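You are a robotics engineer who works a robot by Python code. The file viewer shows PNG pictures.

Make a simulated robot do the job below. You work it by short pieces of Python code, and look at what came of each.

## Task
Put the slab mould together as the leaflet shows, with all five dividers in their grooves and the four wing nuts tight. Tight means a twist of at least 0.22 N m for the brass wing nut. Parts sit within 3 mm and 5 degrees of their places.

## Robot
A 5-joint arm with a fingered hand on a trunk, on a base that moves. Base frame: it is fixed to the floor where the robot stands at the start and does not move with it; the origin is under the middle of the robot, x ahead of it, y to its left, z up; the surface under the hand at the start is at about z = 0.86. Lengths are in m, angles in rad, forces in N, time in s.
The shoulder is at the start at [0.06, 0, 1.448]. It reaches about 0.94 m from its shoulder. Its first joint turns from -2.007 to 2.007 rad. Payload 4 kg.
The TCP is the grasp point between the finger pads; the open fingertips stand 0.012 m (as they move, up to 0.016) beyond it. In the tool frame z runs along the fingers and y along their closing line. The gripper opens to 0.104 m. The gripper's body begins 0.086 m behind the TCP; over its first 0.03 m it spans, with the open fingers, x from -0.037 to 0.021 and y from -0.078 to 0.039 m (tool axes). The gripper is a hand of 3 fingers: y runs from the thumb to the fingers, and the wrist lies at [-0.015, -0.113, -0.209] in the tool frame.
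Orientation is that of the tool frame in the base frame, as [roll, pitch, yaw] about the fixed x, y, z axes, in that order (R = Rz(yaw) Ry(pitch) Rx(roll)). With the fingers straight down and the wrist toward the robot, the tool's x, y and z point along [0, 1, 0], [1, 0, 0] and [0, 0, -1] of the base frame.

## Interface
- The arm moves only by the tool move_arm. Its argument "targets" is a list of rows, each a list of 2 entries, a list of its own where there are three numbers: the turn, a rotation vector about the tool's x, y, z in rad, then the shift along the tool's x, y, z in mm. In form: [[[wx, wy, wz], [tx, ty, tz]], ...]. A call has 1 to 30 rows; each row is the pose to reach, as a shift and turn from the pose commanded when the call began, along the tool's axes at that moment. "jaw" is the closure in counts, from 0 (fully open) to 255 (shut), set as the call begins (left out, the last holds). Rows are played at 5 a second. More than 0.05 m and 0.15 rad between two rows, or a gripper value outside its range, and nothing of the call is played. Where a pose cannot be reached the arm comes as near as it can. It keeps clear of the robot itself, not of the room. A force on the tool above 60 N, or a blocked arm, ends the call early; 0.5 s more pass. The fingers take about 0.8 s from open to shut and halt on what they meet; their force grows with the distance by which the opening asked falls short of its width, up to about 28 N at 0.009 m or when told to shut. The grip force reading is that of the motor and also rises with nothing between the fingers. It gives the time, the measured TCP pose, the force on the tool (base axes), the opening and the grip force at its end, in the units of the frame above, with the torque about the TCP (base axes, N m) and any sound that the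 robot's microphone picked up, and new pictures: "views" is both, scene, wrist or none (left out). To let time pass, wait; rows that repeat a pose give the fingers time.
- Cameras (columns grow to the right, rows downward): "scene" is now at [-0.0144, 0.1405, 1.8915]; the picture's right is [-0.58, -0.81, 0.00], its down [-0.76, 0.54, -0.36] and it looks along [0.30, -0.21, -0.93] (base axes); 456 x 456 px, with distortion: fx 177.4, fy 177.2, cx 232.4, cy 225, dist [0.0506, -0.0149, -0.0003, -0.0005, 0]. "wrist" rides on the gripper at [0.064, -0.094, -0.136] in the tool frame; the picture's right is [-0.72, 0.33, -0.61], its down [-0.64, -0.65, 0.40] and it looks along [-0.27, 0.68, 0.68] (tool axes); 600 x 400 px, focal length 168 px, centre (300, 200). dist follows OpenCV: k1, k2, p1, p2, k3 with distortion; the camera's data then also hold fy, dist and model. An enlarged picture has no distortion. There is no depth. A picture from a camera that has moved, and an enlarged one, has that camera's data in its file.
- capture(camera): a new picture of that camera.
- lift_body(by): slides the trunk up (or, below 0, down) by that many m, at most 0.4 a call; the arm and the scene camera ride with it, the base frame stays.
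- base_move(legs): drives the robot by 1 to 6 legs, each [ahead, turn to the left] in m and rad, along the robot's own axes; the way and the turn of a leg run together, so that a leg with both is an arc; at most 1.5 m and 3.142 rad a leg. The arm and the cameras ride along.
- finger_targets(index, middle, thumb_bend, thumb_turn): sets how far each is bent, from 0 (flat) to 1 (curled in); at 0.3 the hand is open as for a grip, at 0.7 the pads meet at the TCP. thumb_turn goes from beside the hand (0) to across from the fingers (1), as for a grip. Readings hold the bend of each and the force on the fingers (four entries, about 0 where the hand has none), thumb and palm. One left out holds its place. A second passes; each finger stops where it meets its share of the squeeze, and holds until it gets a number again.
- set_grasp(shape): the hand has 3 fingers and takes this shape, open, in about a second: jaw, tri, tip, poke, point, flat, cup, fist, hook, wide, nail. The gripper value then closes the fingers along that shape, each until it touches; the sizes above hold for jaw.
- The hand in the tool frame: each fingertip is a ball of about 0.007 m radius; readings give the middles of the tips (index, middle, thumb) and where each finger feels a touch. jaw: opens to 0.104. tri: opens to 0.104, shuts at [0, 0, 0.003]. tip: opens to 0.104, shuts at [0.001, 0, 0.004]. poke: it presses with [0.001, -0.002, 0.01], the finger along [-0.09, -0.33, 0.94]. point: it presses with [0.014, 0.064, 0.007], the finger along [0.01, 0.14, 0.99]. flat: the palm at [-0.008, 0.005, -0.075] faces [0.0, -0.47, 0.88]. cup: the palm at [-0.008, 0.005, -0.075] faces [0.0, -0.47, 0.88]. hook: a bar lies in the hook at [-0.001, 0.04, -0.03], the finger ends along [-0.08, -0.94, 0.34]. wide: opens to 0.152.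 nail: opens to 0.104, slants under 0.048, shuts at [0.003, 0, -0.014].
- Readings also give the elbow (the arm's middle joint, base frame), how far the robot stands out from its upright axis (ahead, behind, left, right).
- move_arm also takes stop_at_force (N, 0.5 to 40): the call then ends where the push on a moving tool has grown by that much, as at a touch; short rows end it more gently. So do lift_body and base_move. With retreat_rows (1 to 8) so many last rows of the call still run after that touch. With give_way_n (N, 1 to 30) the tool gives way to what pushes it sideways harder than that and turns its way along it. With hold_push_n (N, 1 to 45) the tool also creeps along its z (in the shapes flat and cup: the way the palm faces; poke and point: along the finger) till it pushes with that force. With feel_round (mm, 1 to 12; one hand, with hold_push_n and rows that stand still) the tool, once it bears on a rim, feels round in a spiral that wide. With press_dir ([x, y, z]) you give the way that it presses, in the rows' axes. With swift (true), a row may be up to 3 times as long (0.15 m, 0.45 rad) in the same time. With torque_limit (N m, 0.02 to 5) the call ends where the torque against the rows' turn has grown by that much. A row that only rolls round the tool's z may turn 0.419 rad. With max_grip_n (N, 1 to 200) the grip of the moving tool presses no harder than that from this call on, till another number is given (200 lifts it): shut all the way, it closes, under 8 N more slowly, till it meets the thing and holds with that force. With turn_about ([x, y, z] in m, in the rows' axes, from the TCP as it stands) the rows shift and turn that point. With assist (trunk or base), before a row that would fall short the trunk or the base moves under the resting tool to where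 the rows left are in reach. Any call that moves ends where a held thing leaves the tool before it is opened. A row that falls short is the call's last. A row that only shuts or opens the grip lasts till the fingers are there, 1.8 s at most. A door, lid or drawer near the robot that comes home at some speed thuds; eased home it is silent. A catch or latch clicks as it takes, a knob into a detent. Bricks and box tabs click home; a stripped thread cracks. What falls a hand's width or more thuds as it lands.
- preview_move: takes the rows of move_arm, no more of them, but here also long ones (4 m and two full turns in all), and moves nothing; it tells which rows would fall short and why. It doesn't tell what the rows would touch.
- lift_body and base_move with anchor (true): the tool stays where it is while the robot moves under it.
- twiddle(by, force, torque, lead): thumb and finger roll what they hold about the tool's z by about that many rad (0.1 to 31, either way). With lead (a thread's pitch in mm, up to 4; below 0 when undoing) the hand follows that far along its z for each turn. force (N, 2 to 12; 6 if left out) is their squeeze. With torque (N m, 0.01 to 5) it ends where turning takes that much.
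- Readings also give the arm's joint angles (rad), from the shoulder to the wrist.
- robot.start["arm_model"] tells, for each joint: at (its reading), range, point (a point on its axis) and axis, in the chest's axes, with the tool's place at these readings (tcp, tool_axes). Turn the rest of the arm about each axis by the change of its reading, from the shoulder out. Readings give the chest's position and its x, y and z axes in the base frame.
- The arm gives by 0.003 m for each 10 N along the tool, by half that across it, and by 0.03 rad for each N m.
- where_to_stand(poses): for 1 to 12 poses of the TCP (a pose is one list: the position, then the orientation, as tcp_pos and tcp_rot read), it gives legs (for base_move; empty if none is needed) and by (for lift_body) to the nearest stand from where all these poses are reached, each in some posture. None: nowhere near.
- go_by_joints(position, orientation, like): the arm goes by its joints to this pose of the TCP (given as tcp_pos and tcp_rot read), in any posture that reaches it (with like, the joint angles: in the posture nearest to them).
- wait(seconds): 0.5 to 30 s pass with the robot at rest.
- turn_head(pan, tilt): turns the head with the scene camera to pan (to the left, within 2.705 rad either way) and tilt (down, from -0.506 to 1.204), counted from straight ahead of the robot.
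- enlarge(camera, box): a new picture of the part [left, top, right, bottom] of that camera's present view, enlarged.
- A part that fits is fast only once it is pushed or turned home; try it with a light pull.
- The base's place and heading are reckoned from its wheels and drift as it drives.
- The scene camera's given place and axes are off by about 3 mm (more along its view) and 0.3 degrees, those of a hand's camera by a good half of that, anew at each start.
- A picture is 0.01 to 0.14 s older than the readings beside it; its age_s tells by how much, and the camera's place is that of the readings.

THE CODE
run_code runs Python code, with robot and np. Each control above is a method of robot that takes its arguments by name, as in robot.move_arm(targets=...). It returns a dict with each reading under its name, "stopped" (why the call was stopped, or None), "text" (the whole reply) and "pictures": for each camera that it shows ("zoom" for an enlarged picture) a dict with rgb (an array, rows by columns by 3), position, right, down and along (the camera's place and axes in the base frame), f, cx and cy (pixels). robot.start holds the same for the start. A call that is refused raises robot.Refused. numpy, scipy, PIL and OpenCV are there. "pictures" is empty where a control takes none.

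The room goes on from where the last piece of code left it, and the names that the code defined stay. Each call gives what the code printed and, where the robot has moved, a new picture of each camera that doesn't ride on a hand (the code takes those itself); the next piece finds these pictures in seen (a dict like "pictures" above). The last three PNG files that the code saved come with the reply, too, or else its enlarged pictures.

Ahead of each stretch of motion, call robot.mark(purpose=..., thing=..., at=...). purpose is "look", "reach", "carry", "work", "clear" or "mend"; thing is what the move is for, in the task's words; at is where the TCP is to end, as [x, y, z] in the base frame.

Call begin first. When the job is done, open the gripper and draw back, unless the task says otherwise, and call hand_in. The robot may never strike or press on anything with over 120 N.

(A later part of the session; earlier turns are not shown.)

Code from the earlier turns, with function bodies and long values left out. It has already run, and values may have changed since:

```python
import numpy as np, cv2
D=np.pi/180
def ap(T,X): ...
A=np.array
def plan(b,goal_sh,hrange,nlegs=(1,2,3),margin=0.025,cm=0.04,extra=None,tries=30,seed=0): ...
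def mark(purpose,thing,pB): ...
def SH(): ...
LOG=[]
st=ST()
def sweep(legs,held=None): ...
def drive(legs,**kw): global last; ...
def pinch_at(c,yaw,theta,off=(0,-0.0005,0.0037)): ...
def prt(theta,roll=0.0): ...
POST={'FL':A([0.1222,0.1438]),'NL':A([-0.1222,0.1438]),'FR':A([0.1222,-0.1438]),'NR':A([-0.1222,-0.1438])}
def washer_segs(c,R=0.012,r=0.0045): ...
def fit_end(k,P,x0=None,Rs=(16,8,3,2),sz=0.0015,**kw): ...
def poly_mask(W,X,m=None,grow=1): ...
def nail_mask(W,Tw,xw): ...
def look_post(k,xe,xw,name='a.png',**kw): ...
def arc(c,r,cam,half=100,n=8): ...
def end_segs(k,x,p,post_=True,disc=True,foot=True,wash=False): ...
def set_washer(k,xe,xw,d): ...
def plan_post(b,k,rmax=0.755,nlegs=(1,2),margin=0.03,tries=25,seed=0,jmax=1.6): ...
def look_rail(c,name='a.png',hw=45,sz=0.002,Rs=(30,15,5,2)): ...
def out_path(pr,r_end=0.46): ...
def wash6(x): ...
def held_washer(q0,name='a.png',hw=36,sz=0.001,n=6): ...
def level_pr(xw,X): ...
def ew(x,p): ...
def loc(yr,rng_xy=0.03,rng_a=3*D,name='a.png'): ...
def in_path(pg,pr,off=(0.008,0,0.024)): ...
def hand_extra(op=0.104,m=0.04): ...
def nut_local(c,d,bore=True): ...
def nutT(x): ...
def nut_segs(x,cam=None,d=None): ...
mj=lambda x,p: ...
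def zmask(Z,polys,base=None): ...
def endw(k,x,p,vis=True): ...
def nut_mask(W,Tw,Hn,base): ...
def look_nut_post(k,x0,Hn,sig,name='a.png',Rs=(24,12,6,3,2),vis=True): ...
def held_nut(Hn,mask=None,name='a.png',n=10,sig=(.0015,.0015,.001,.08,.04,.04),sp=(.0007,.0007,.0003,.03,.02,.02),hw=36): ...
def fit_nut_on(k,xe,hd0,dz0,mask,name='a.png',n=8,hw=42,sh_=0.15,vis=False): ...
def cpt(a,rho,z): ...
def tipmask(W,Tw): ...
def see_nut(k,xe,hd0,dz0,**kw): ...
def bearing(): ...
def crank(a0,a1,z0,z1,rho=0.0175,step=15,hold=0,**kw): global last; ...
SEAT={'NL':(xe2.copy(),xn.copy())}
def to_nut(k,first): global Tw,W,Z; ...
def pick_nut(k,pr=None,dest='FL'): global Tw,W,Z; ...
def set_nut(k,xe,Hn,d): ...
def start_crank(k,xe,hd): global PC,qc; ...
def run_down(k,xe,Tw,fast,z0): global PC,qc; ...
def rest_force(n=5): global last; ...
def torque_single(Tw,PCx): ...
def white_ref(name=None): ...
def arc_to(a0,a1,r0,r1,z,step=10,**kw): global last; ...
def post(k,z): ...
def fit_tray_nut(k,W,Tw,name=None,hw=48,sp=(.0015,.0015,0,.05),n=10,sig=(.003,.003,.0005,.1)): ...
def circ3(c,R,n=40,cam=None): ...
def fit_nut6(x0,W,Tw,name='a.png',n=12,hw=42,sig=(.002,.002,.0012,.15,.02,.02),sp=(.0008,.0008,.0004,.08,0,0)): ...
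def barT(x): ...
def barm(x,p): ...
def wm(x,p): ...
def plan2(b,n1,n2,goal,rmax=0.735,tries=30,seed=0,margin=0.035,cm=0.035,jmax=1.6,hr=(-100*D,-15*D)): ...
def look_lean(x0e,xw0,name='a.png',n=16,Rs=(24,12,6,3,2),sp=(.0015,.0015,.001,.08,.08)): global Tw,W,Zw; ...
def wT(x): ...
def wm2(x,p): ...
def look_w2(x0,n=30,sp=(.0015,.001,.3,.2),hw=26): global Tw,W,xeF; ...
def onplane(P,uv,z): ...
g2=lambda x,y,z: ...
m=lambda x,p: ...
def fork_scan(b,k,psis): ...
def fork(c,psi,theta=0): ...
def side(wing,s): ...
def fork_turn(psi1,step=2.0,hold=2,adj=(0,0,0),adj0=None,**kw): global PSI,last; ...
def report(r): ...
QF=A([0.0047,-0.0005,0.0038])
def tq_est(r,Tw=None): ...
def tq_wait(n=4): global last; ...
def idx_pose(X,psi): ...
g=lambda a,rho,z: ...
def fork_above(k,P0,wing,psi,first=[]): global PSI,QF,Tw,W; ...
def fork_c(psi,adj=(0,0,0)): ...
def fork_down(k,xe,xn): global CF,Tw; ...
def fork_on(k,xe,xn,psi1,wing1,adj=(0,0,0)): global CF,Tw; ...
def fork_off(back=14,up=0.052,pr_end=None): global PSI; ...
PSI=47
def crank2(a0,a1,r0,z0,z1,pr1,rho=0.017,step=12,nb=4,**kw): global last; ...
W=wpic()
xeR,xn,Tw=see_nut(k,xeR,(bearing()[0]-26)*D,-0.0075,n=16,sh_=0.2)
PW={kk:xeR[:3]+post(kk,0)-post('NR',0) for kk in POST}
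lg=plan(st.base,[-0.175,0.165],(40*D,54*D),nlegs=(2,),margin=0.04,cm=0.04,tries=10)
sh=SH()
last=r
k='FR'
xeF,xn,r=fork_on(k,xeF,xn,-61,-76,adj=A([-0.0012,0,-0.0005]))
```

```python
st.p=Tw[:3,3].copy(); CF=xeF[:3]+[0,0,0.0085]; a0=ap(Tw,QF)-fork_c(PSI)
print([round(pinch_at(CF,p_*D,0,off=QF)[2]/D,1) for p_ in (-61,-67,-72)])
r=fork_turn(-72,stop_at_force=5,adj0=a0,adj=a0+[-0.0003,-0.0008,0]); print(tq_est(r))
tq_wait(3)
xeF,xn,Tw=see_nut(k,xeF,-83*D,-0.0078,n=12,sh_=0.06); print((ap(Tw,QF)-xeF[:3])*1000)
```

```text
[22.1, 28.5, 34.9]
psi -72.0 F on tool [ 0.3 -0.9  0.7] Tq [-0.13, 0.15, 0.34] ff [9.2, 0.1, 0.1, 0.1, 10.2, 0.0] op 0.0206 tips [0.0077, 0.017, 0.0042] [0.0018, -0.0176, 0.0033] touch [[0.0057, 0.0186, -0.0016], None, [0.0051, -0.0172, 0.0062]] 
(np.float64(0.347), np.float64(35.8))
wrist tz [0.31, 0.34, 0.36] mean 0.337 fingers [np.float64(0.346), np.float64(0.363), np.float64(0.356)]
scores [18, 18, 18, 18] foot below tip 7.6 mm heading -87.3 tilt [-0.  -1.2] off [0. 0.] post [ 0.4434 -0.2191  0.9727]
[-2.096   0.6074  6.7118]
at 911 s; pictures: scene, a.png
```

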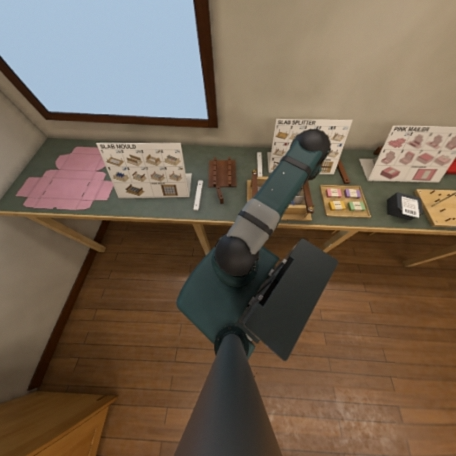

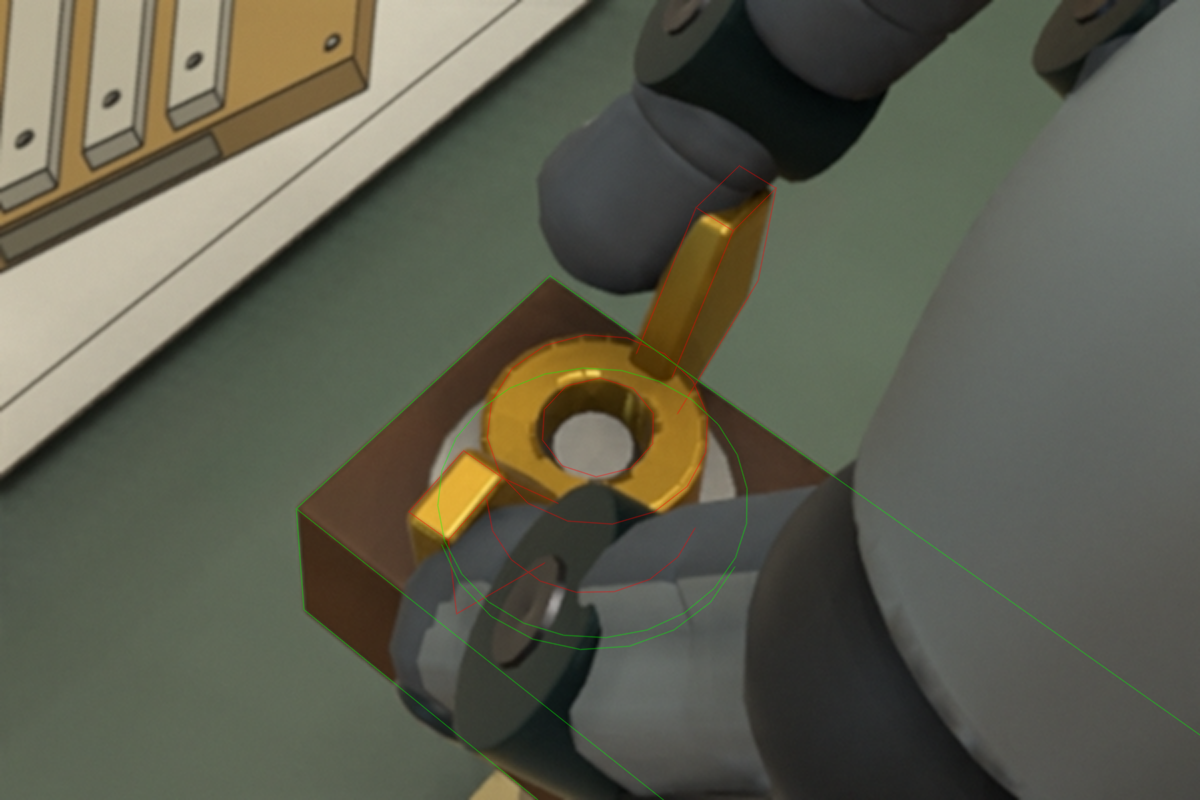

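```python
st.p=Tw[:3,3].copy()
fork_off(back=13,up=0.03)
xeF,xn,Tw=see_nut(k,xeF,-86*D,-0.0077,n=12,sh_=0.08,name='c.png'); SEAT['FR'].update(heading=xn[1]/D,tq=0.34)
st.p=Tw[:3,3].copy()
k='NR'; PR=xeF[:3]+post('NR',0)-post('FR',0)
mid=fork((PR+xeF[:3])/2+[0,0,0.05],-35)
xeR,xn=fork_above(k,PR,-43,-12,first=[mid])
```

```text
stopped in row 5: the held thing left the tool; the commanded pose is now the measured one -61.2 [1.2, 0.0, 0.0, 0.0, 0.0, 0.0]
None
psi -57.0 F on tool [-0.3  0.   0.9] Tq [0.01, 0.0, -0.02] ff [0.0, 0.0, 0.0, 0.0, 0.0, 0.0] op 0.0148 tips [0.0075, 0.0114, 0.0047] [0.0, -0.017, 0.0031] touch None 
scores [20, 20, 20, 20] foot below tip 8.7 mm heading -85.5 tilt [-1.2 -0.4] off [-0.1  0. ] post [ 0.444  -0.2201  0.9731]
QF [ 0.0054 -0.0035  0.0042]
rows 13 Lmax 0.590 qmin [ 1.56  0.72  1.34 -0.49 -0.73] qmax [1.72 1.06 2.09 0.04 0.46] {}
tcp [ 0.2027 -0.2238  1.0158] rpy [-28.36   0.08 -11.85] base [-0.2115  0.1108] 54.31 chest z 1.3102 {'time_s': 917.0, 'stopped': None, 'wrist_force': [-0.4, 0.2, 0.2], 'wrist_torque': [-0.01, 0.0, 0.0], 'opening': 0.0148, 'grip_force': 0.0, 'finger forces': [0.0, 0.1, 0.0, 0.0, 0.1, 0.0]}
   joints allow a turn about the tool's z of : [0.0, 0.0]
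  meas-cmd mm [ 0.2  3.4 -0.6] deg [0.1  0.06 0.15] q [ 1.716  0.744  2.096 -0.489 -0.73 ]
scores [35, 20, 20, 20, 20, 19, 19, 19, 18, 18, 17, 17, 17, 17, 17, 16, 16, 16, 15, 15, 15, 15, 14, 14, 14, 14, 14, 13, 12, 12]
fit [ 0.198  -0.2195  0.965  -0.7505 -0.0005 -0.0029] sd [0.0003 0.0007 0.0006 0.0039 0.0042 0.0037] n 63 inl 48 med 0.45
scores [33, 33, 29, 29] foot below tip 7.0 mm heading -43.2 tilt [ 0.1 -0.3] off [0.1 0.1] post [ 0.1977 -0.2191  0.9724]
[ 3.2726 -1.1514 37.5683]
at 917 s; pictures: scene, c.png, b.png, a.png
```

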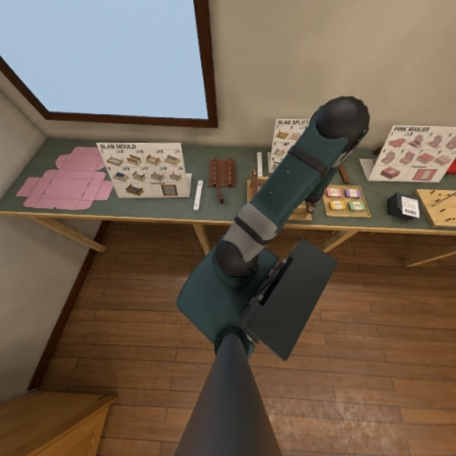

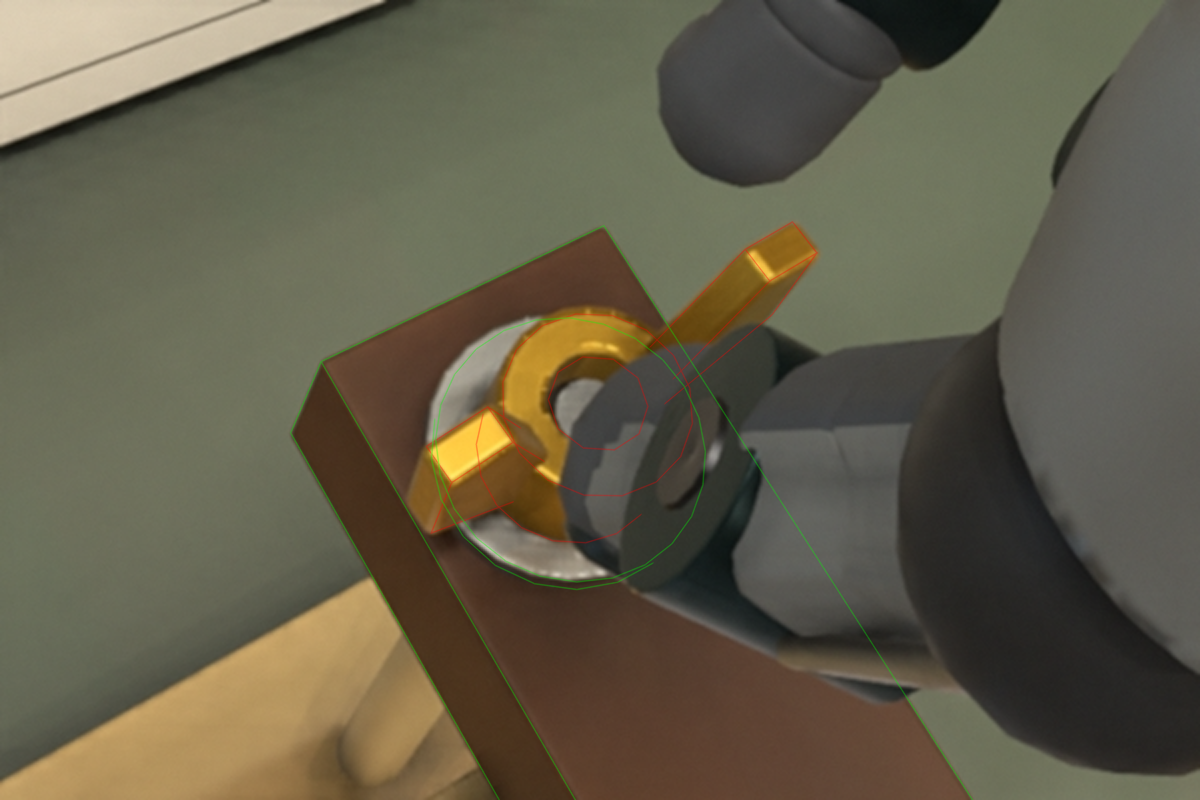

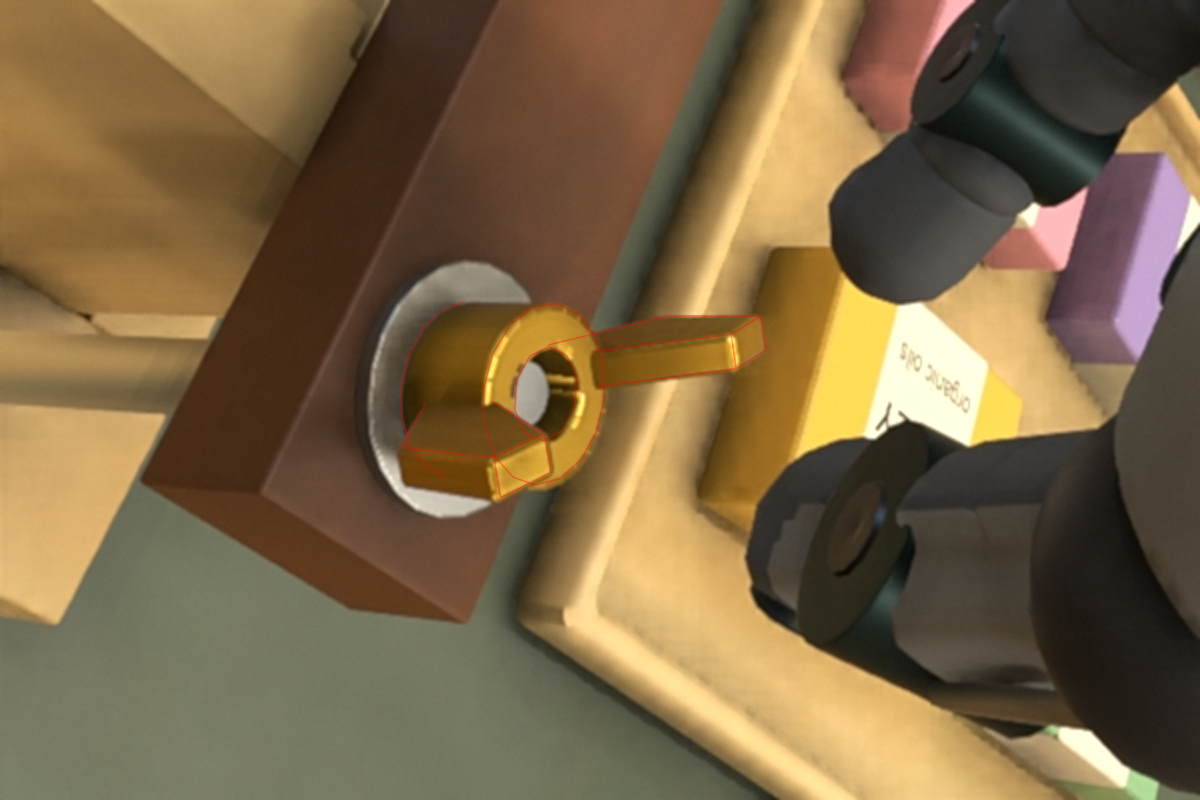

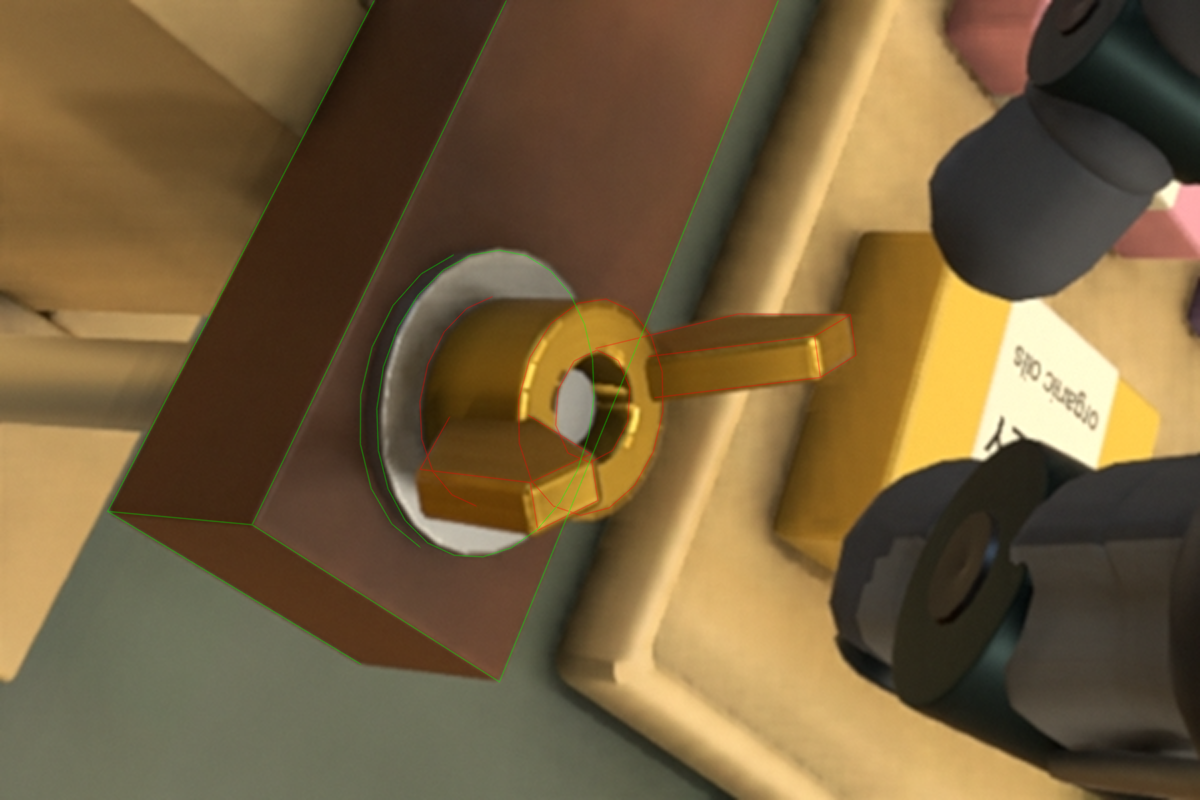

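```python
def fork_set():
    global last,QF,W,Tw
    r=robot.finger_targets(index=0.630,thumb_bend=0.638,thumb_turn=1.0); last=r; LOG.append(r['text']); print(r['fingertips'])
    tp=A(r['fingertips'])[[0,2]]; QF=tp.mean(0)+[0.0017,-0.0007,0.0003]; return np.linalg.norm((tp[0]-tp[1])[:2])
w_=fork_set(); print(w_)
if 0.0305<w_<0.036:
    xeR,xn,r=fork_down(k,xeR,xn)
    if not r['stopped']: xeR,xn,r=fork_on(k,xeR,xn,-43,-56,adj=side(-50,-0.0003))
```

```text
[[0.0062, 0.0158, 0.0038], [-0.0093, -0.0042, -0.0469], [-0.0001, -0.0157, 0.003]]
0.032123822935634545
None
psi -12.0 F on tool [-0.2  0.6  0.8] Tq [0.01, -0.02, 0.01] ff [0.0, 0.0, 0.0, 0.0, 0.1, 0.0] op 0.0182 tips [0.0062, 0.0158, 0.0038] [-0.0001, -0.0157, 0.003] touch None 
scores [28, 27, 27, 26] foot below tip 6.7 mm heading -43.7 tilt [ 0.2 -1.1] off [0.1 0. ] post [ 0.1975 -0.2184  0.9705]
[-0.6403 -0.834   9.3887]
psi -43.0 F on tool [-0.8 -1.7  1.3] Tq [0.04, -0.03, 0.18] ff [4.1, 0.0, 0.0, 0.0, 7.8, 0.1] op 0.0187 tips [0.0064, 0.0167, 0.0046] [0.0005, -0.0161, 0.0037] touch [[0.0009, 0.0159, 0.0041], None, [0.0063, -0.0144, 0.0018]] 
(np.float64(0.183), np.float64(30.8))
scores [18, 18, 18, 18] foot below tip 6.4 mm heading -60.0 tilt [-0.7  0.4] off [0.4 0.1] post [ 0.1981 -0.2215  0.972 ]
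[-0.9897  1.0568  9.2945]
at 924 s; pictures: scene, b.png, a.png
```

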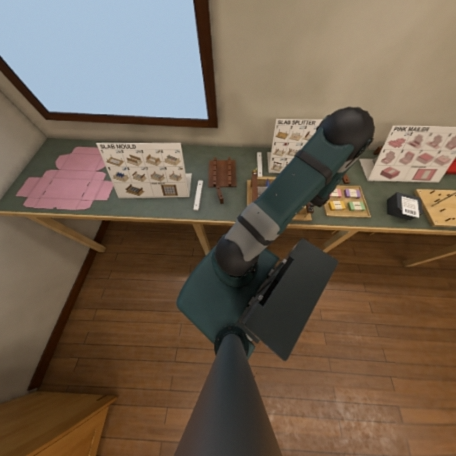

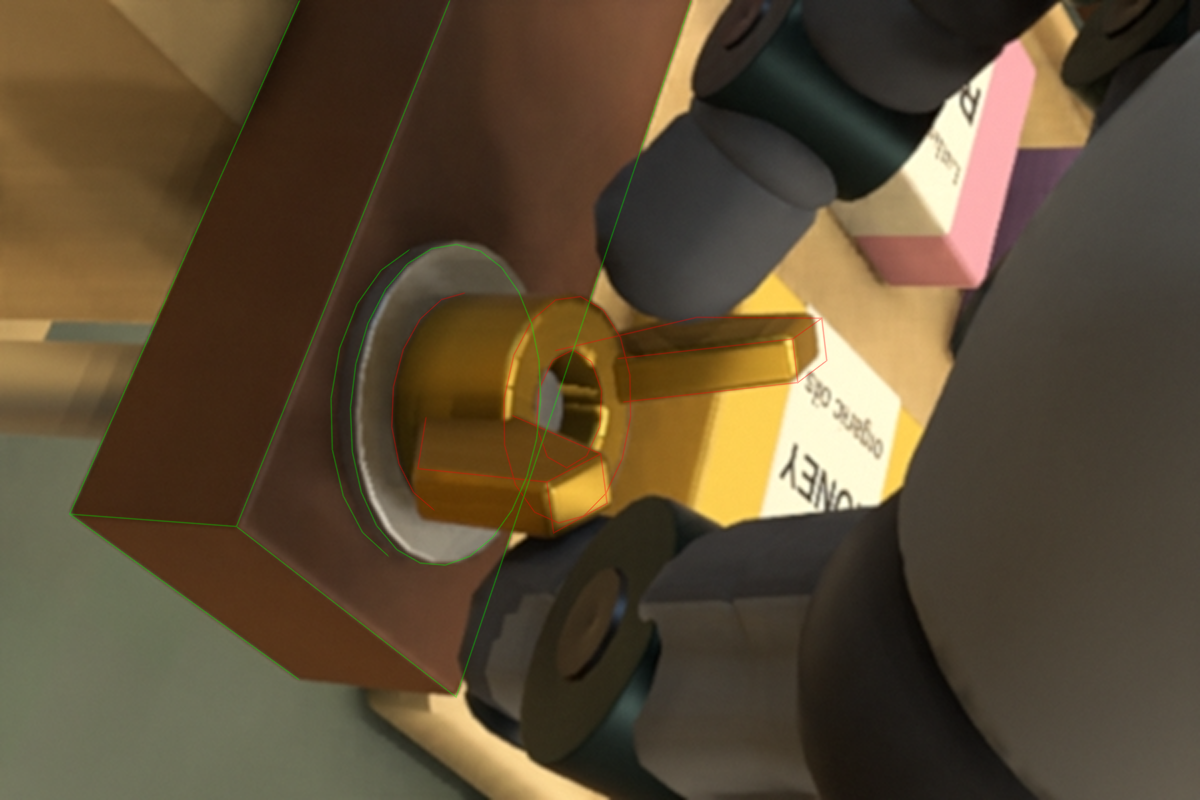

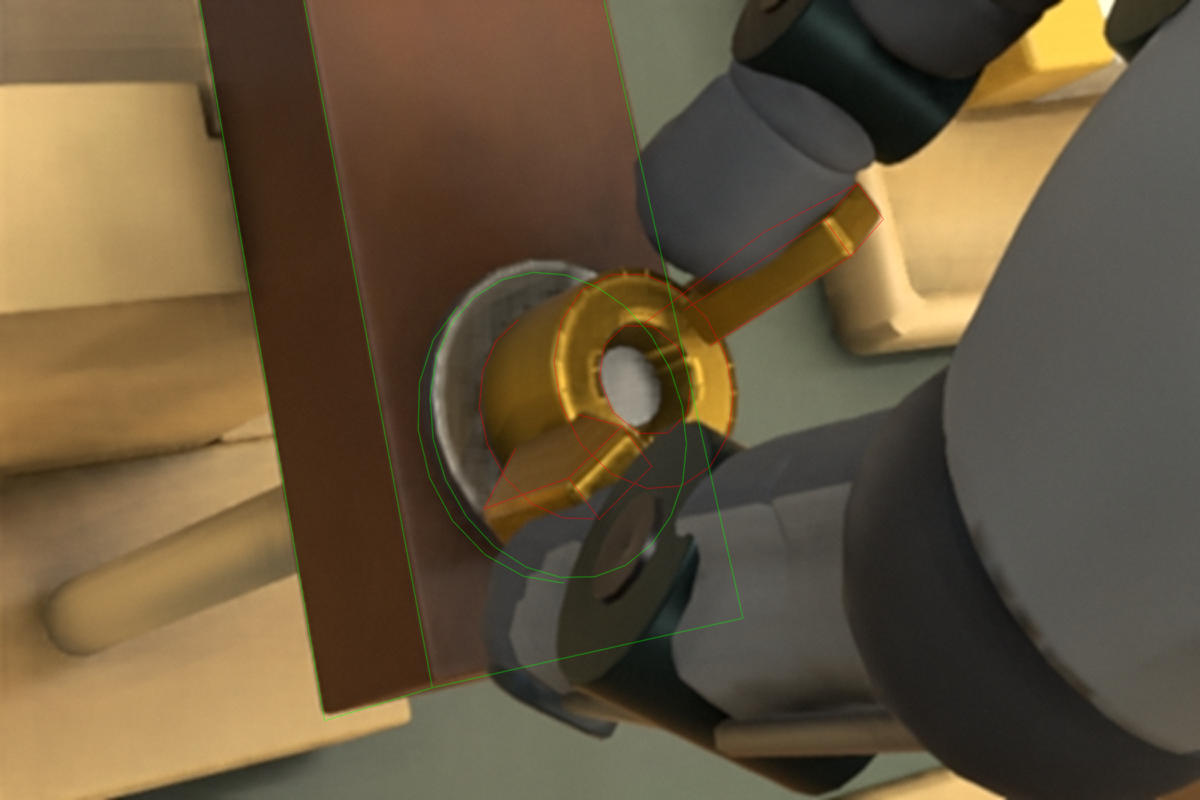

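```python
st.p=Tw[:3,3].copy(); CF=xeR[:3]+[0,0,0.0085]; a0=ap(Tw,QF)-fork_c(PSI)
r=fork_turn(-64,stop_at_force=6,adj0=a0,adj=a0+[-0.0004,-0.0007,-0.0007]); print(tq_est(r))
tq_wait(3)
xeR,xn,Tw=see_nut(k,xeR,-77*D,-0.0074,n=12,sh_=0.06); print((ap(Tw,QF)-xeR[:3])*1000)
```

```text
STOP stopped in row 7: the held thing left the tool; the commande
psi -53.6 F on tool [ 2.8  3.7 -1. ] Tq [0.0, -0.01, 0.2] ff [7.9, 0.1, 0.1, 0.1, 4.6, 0.0] op 0.0196 tips [0.0043, 0.0176, 0.0032] [-0.002, -0.0174, 0.0036] touch [[0.0006, 0.0161, 0.0034], None, [0.0036, -0.0152, 0.0028]] 
(np.float64(0.197), np.float64(31.4))
wrist tz [0.19, 0.16, 0.17] mean 0.173 fingers [np.float64(0.157), np.float64(0.174), np.float64(0.176)]
scores [16, 15, 14, 14] foot below tip 6.1 mm heading -73.8 tilt [-0.6 -0.6] off [-0.  0.] post [ 0.1983 -0.2204  0.9732]
[-1.7256 -1.1468  7.4658]
at 927 s; pictures: scene, a.png
```

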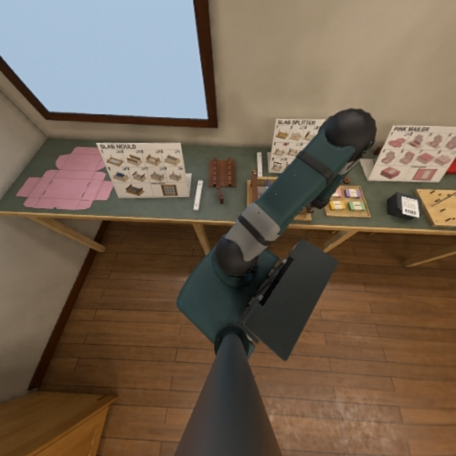

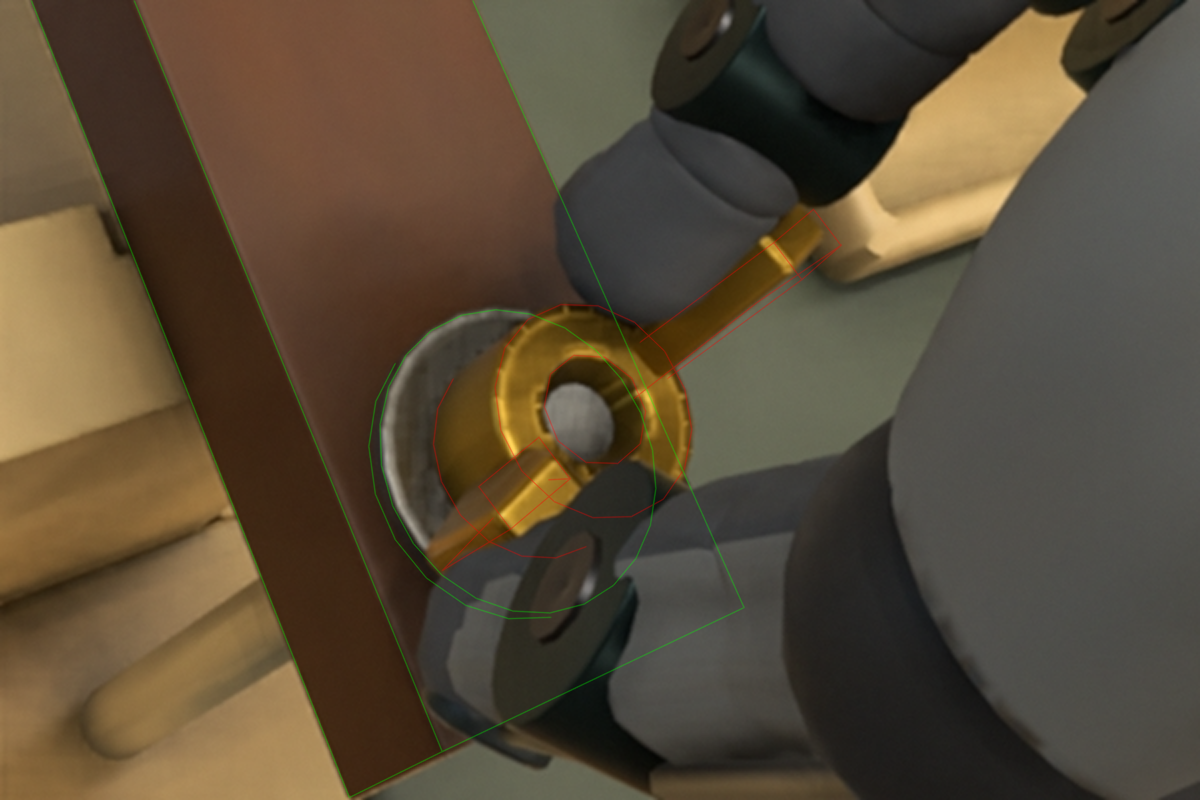

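```python
st.p=Tw[:3,3].copy(); CF=xeR[:3]+[0,0,0.0085]; a0=ap(Tw,QF)-fork_c(PSI)
r=fork_turn(-71,stop_at_force=6,adj0=a0,adj=a0+[0.0003,0.0006,0]); print(tq_est(r))
if not r['stopped']: tq_wait(3)
xeR,xn,Tw=see_nut(k,xeR,(PSI-13)*D,-0.0074,n=12,sh_=0.06); print((ap(Tw,QF)-xeR[:3])*1000)
```

```text
STOP stopped in row 6: the force on the tool changed by as much a
psi -60.4 F on tool [-5.  -2.9  1.5] Tq [0.01, -0.01, 0.1] ff [1.5, 0.1, 0.0, 0.1, 6.0, 0.0] op 0.0176 tips [0.0073, 0.0138, 0.0044] [-0.0006, -0.0172, 0.0005] touch [[0.0052, 0.0103, 0.0077], None, [0.0041, -0.0159, 0.0022]] 
(np.float64(0.098), np.float64(26.2))
scores [14, 14, 14, 14] foot below tip 6.1 mm heading -74.2 tilt [ 0.4 -0.4] off [-0.  0.] post [ 0.1988 -0.2224  0.9733]
[-0.3572  2.6486  6.4424]
at 929 s; pictures: scene, a.png
```

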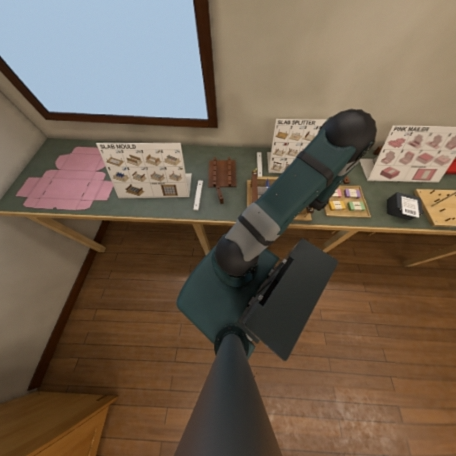

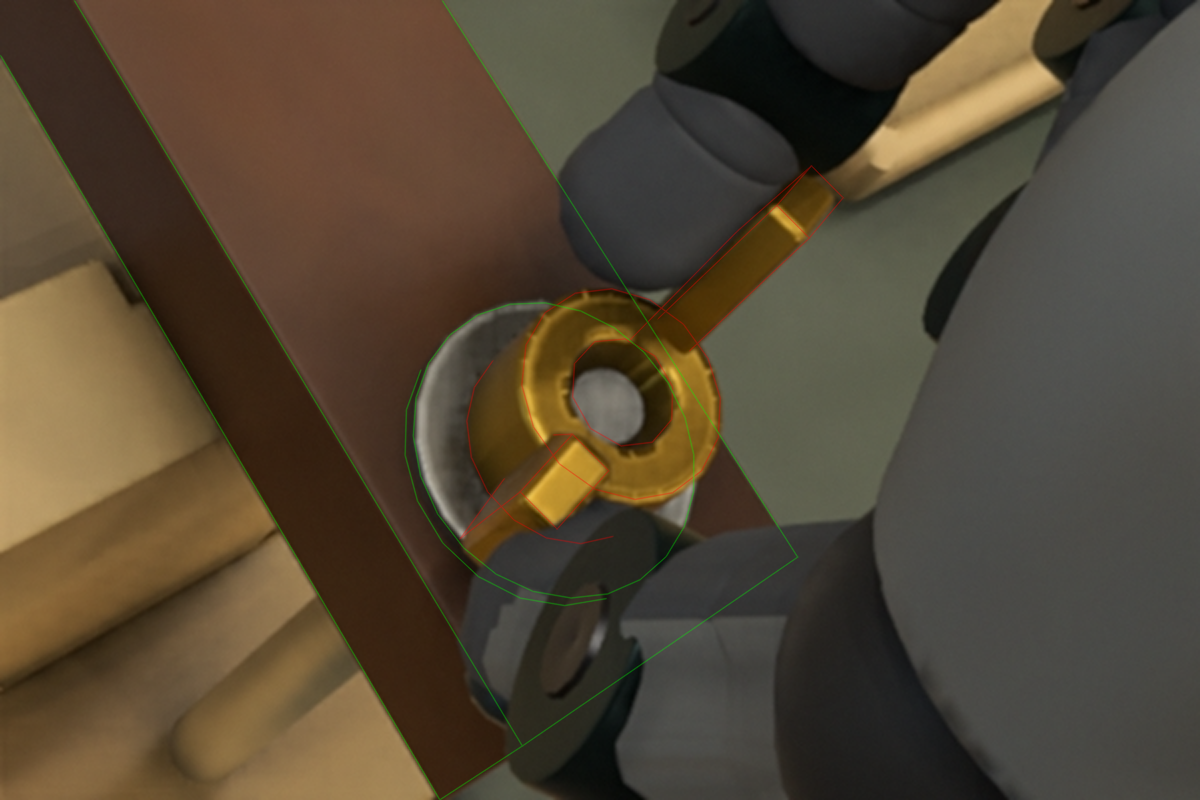

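```python
st.p=Tw[:3,3].copy(); CF=xeR[:3]+[0,0,0.0085]; a0=ap(Tw,QF)-fork_c(PSI)
r=fork_turn(-74,step=1.7,stop_at_force=10,adj0=a0,adj=a0+[-0.0009,-0.0022,0.0005]); print(tq_est(r))
if not r['stopped']: tq_wait(3)
xeR,xn,Tw=see_nut(k,xeR,(PSI-13)*D,-0.0074,n=12,sh_=0.06); print((ap(Tw,QF)-xeR[:3])*1000)
```

```text
psi -74.0 F on tool [-2.9 -0.3  0.1] Tq [0.01, 0.0, 0.29] ff [4.7, 0.1, 0.0, 0.1, 8.5, 0.1] op 0.0268 tips [0.0056, 0.023, 0.0049] [-0.0011, -0.0182, 0.0002] touch [[0.0022, 0.0223, 0.0005], None, [0.0036, -0.0161, 0.0026]] 
(np.float64(0.254), np.float64(38.4))
wrist tz [0.3, 0.29, 0.25] mean 0.280 fingers [np.float64(0.247), np.float64(0.25), np.float64(0.243)]
scores [20, 20, 20, 20] foot below tip 5.8 mm heading -82.8 tilt [ 1.3 -1.3] off [-0.1  0.1] post [ 0.1992 -0.2214  0.9728]
[-0.6527  2.2488  5.9211]
at 933 s; pictures: scene, a.png
```

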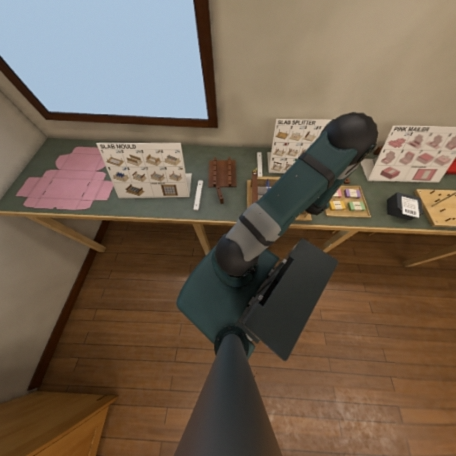

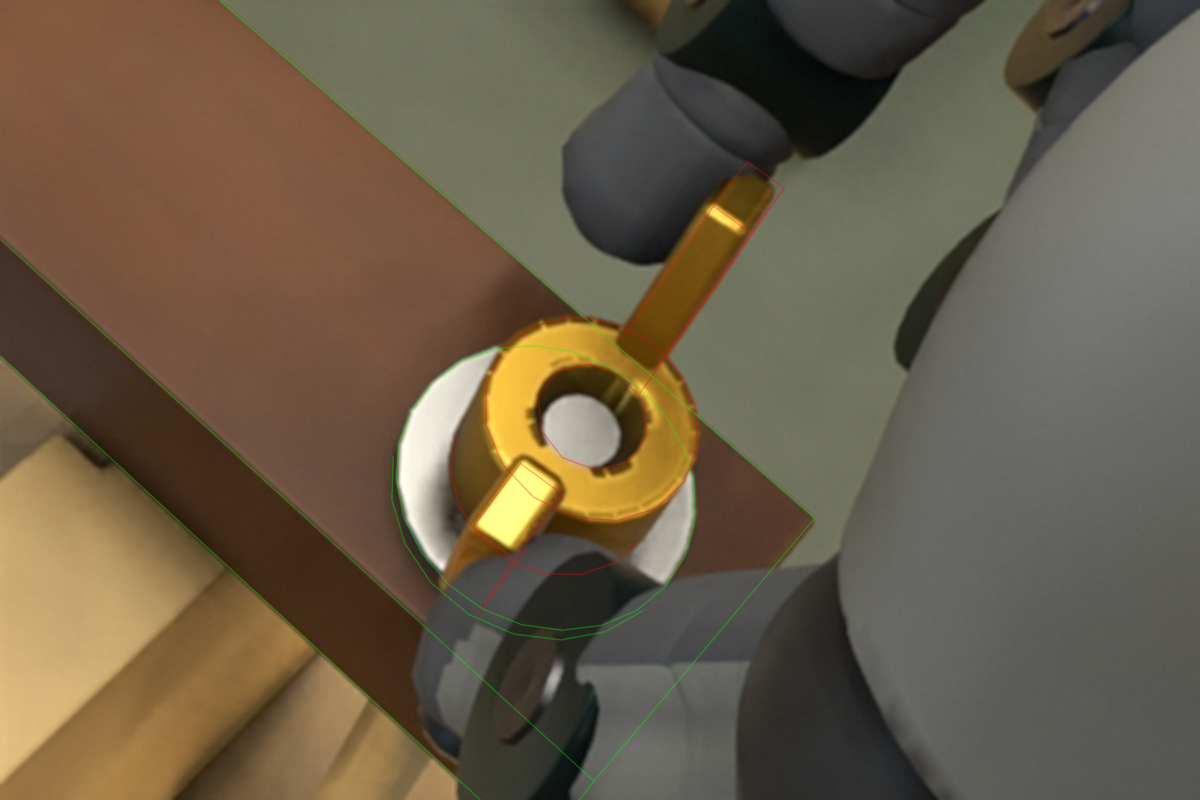

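```python
r=robot.finger_targets(index=0.634,thumb_bend=0.646,thumb_turn=1.0); last=r; LOG.append(r['text']); report(r); print(tq_est(r))
xeR,xn,Tw=see_nut(k,xeR,-85*D,-0.0074,n=10,sh_=0.06); print((ap(Tw,QF)-xeR[:3])*1000)
```

```text
psi -74.0 F on tool [-1.8 -1.3  1.4] Tq [0.15, 0.01, 0.28] ff [7.7, 0.1, 0.0, 0.0, 8.7, 0.1] op 0.0257 tips [0.0078, 0.0203, 0.0048] [-0.0019, -0.0185, 0.0051] touch [[0.0041, 0.0224, -0.0028], None, [0.0019, -0.0161, 0.006]] 
(np.float64(0.316), np.float64(38.6))
scores [21, 21, 21, 21] foot below tip 6.0 mm heading -82.7 tilt [ 1.1 -0.5] off [-0.1 -0. ] post [ 0.1987 -0.2227  0.973 ]
[-0.4588  1.5963  6.9287]
at 934 s; pictures: scene, a.png
```

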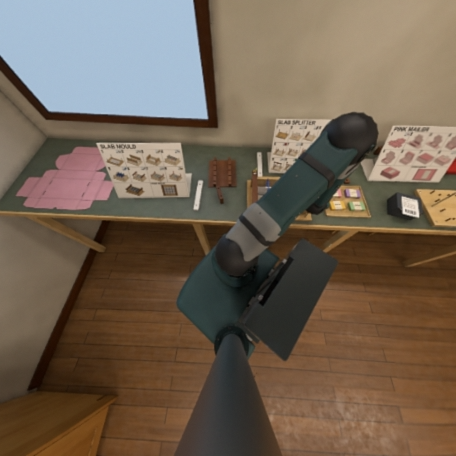

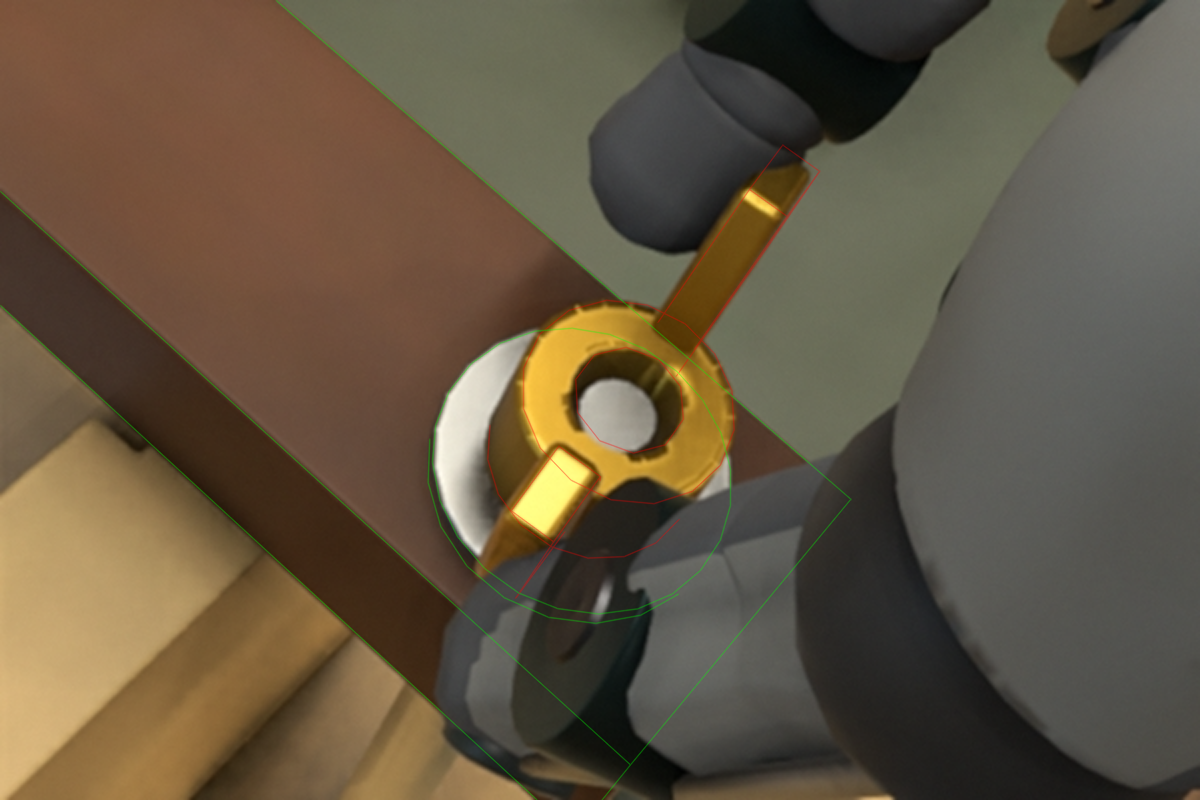

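```python
st.p=Tw[:3,3].copy(); CF=xeR[:3]+[0,0,0.0085]; a0=ap(Tw,QF)-fork_c(PSI)
r=fork_turn(-80,step=1.5,stop_at_force=7,adj0=a0,adj=a0+[-0.0002,0,0]); print(tq_est(r))
tq_wait(3)
xeR,xn,Tw=see_nut(k,xeR,-87*D,-0.0074,n=10,sh_=0.06); print((ap(Tw,QF)-xeR[:3])*1000)
```

```text
STOP stopped in row 4: the force on the tool changed by as much a
psi -76.8 F on tool [ 0.6 -3.7 -0.1] Tq [-0.01, 0.04, 0.26] ff [6.2, 0.1, 0.0, 0.0, 6.9, 0.0] op 0.0233 tips [0.0061, 0.0197, 0.0049] [-0.0063, -0.0151, 0.0042] touch [[0.0032, 0.022, -0.0026], None, [-0.0008, -0.0158, 0.0058]] 
(np.float64(0.249), np.float64(38.0))
wrist tz [0.27, 0.27, 0.3] mean 0.280 fingers [np.float64(0.32), np.float64(0.328), np.float64(0.337)]
scores [18, 18, 18, 18] foot below tip 6.0 mm heading -86.1 tilt [ 1.  -0.5] off [-0.2  0. ] post [ 0.1981 -0.2225  0.9737]
[0.4889 1.1776 5.5143]
at 936 s; pictures: scene, a.png
```

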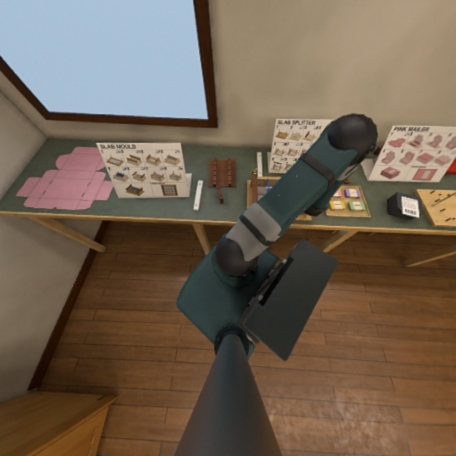

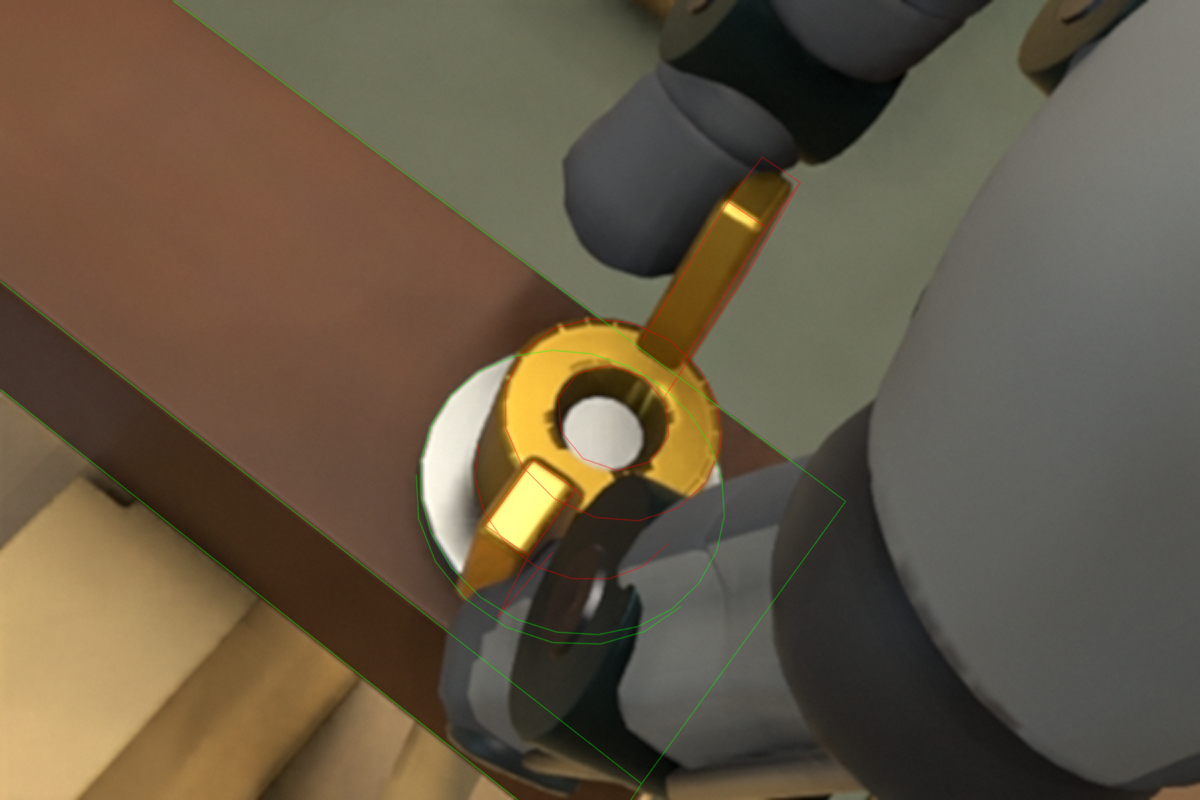

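```python
st.p=Tw[:3,3].copy()
fork_off(back=15,up=0.056,pr_end=prt(0))
xeR,xn,Tw=see_nut(k,xeR,-86*D,-0.0074,n=10,sh_=0.08,name='c.png'); SEAT['NR'].update(heading=xn[1]/D,tq=0.30)
st.p=Tw[:3,3].copy()
PW={kk:xeR[:3]+post(kk,0)-post('NR',0) for kk in POST}
lg=A([[-0.10,0.0]]); sweep(lg)
mark('reach','wing nut',PW['NL']+[0,0,0.012])
r=drive(lg); sh=SH()
w_=fork_set(); print(w_)
k='NL'
xeN,xn=fork_above(k,PW[k],-7,24,first=[fork(PW[k]+[-0.02,-0.10,0.066],5)])
```

```text
stopped in row 5: the held thing left the tool; the commanded pose is now the measured one -63.2 [0.2, 0.0, 0.1, 0.1, 2.3, 0.0]
None
psi -59.8 F on tool [-0.3  0.7  0.2] Tq [0.0, -0.01, 0.0] ff [0.0, 0.1, 0.1, 0.1, 0.0, 0.0] op 0.013 tips [0.006, 0.0116, 0.0021] [0.002, -0.0172, 0.0049] touch None 
scores [25, 25, 25, 25] foot below tip 6.9 mm heading -85.6 tilt [0.8 0.4] off [-0.1 -0.1] post [ 0.199  -0.2202  0.9729]
sweep {'mould leaflet': 0.624, 'splitter leaflet': 0.35, 'mailer leaflet': 0.469, 'wall': 0.527, 'frame': 0.717} hand ends [ 0.137 -0.307  1.038]
  odometry minus plan mm [-0.4 -1.3] deg -0.16
tcp [ 0.1369 -0.3055  1.0375] rpy [  0.11  -0.15 -47.58] base [-0.2702  0.0303] 54.36 chest z 1.3107 {'time_s': 941.1, 'stopped': None, 'wrist_force': [-0.9, 0.1, 0.6], 'opening': 0.013, 'grip_force': 0.1}
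[[0.0056, 0.0157, 0.0046], [-0.0093, -0.0042, -0.0469], [-0.0002, -0.0177, 0.003]]
0.033899852507053775
QF [ 0.0044 -0.0017  0.0041]
rows 13 Lmax 0.419 qmin [ 0.97  0.51  2.07 -0.61 -0.56] qmax [ 1.76  0.65  2.44 -0.23 -0.02] {}
tcp [0.1969 0.0684 1.014 ] rpy [-20.51  -0.03  24.06] base [-0.2703  0.032 ] 54.36 chest z 1.3101 {'time_s': 945.0, 'stopped': None, 'wrist_force': [0.0, -0.3, -0.9], 'wrist_torque': [0.04, -0.01, -0.01], 'opening': 0.0187, 'grip_force': 0.1, 'finger forces': [0.0, 0.1, 0.0, 0.1, 0.0, 0.0]}
   joints allow a turn about the tool's z of : [0.0, 0.0]
  meas-cmd mm [-0.5  2.8 -1.3] deg [ 0.07 -0.    0.06] q [ 0.962  0.625  2.41  -0.621 -0.555]
scores [27, 19, 17, 16, 16, 15, 15, 15, 15, 14, 13, 13, 13, 13, 13, 12, 12, 12, 11, 11, 11, 11, 11, 11, 11, 10, 10, 9, 8, 7]
fit [ 0.1907  0.0718  0.9655 -0.1099  0.0021 -0.003 ] sd [0.0007 0.0003 0.0008 0.0042 0.0043 0.0038] n 59 inl 38 med 0.65
scores [31, 31, 30, 28] foot below tip 6.9 mm heading -5.7 tilt [ 0.7 -0.4] off [-0.1 -0.2] post [0.1909 0.0723 0.9724]
[ 1.9587 -0.8915 36.0123]
at 945 s; pictures: scene, c.png, b.png, a.png
```

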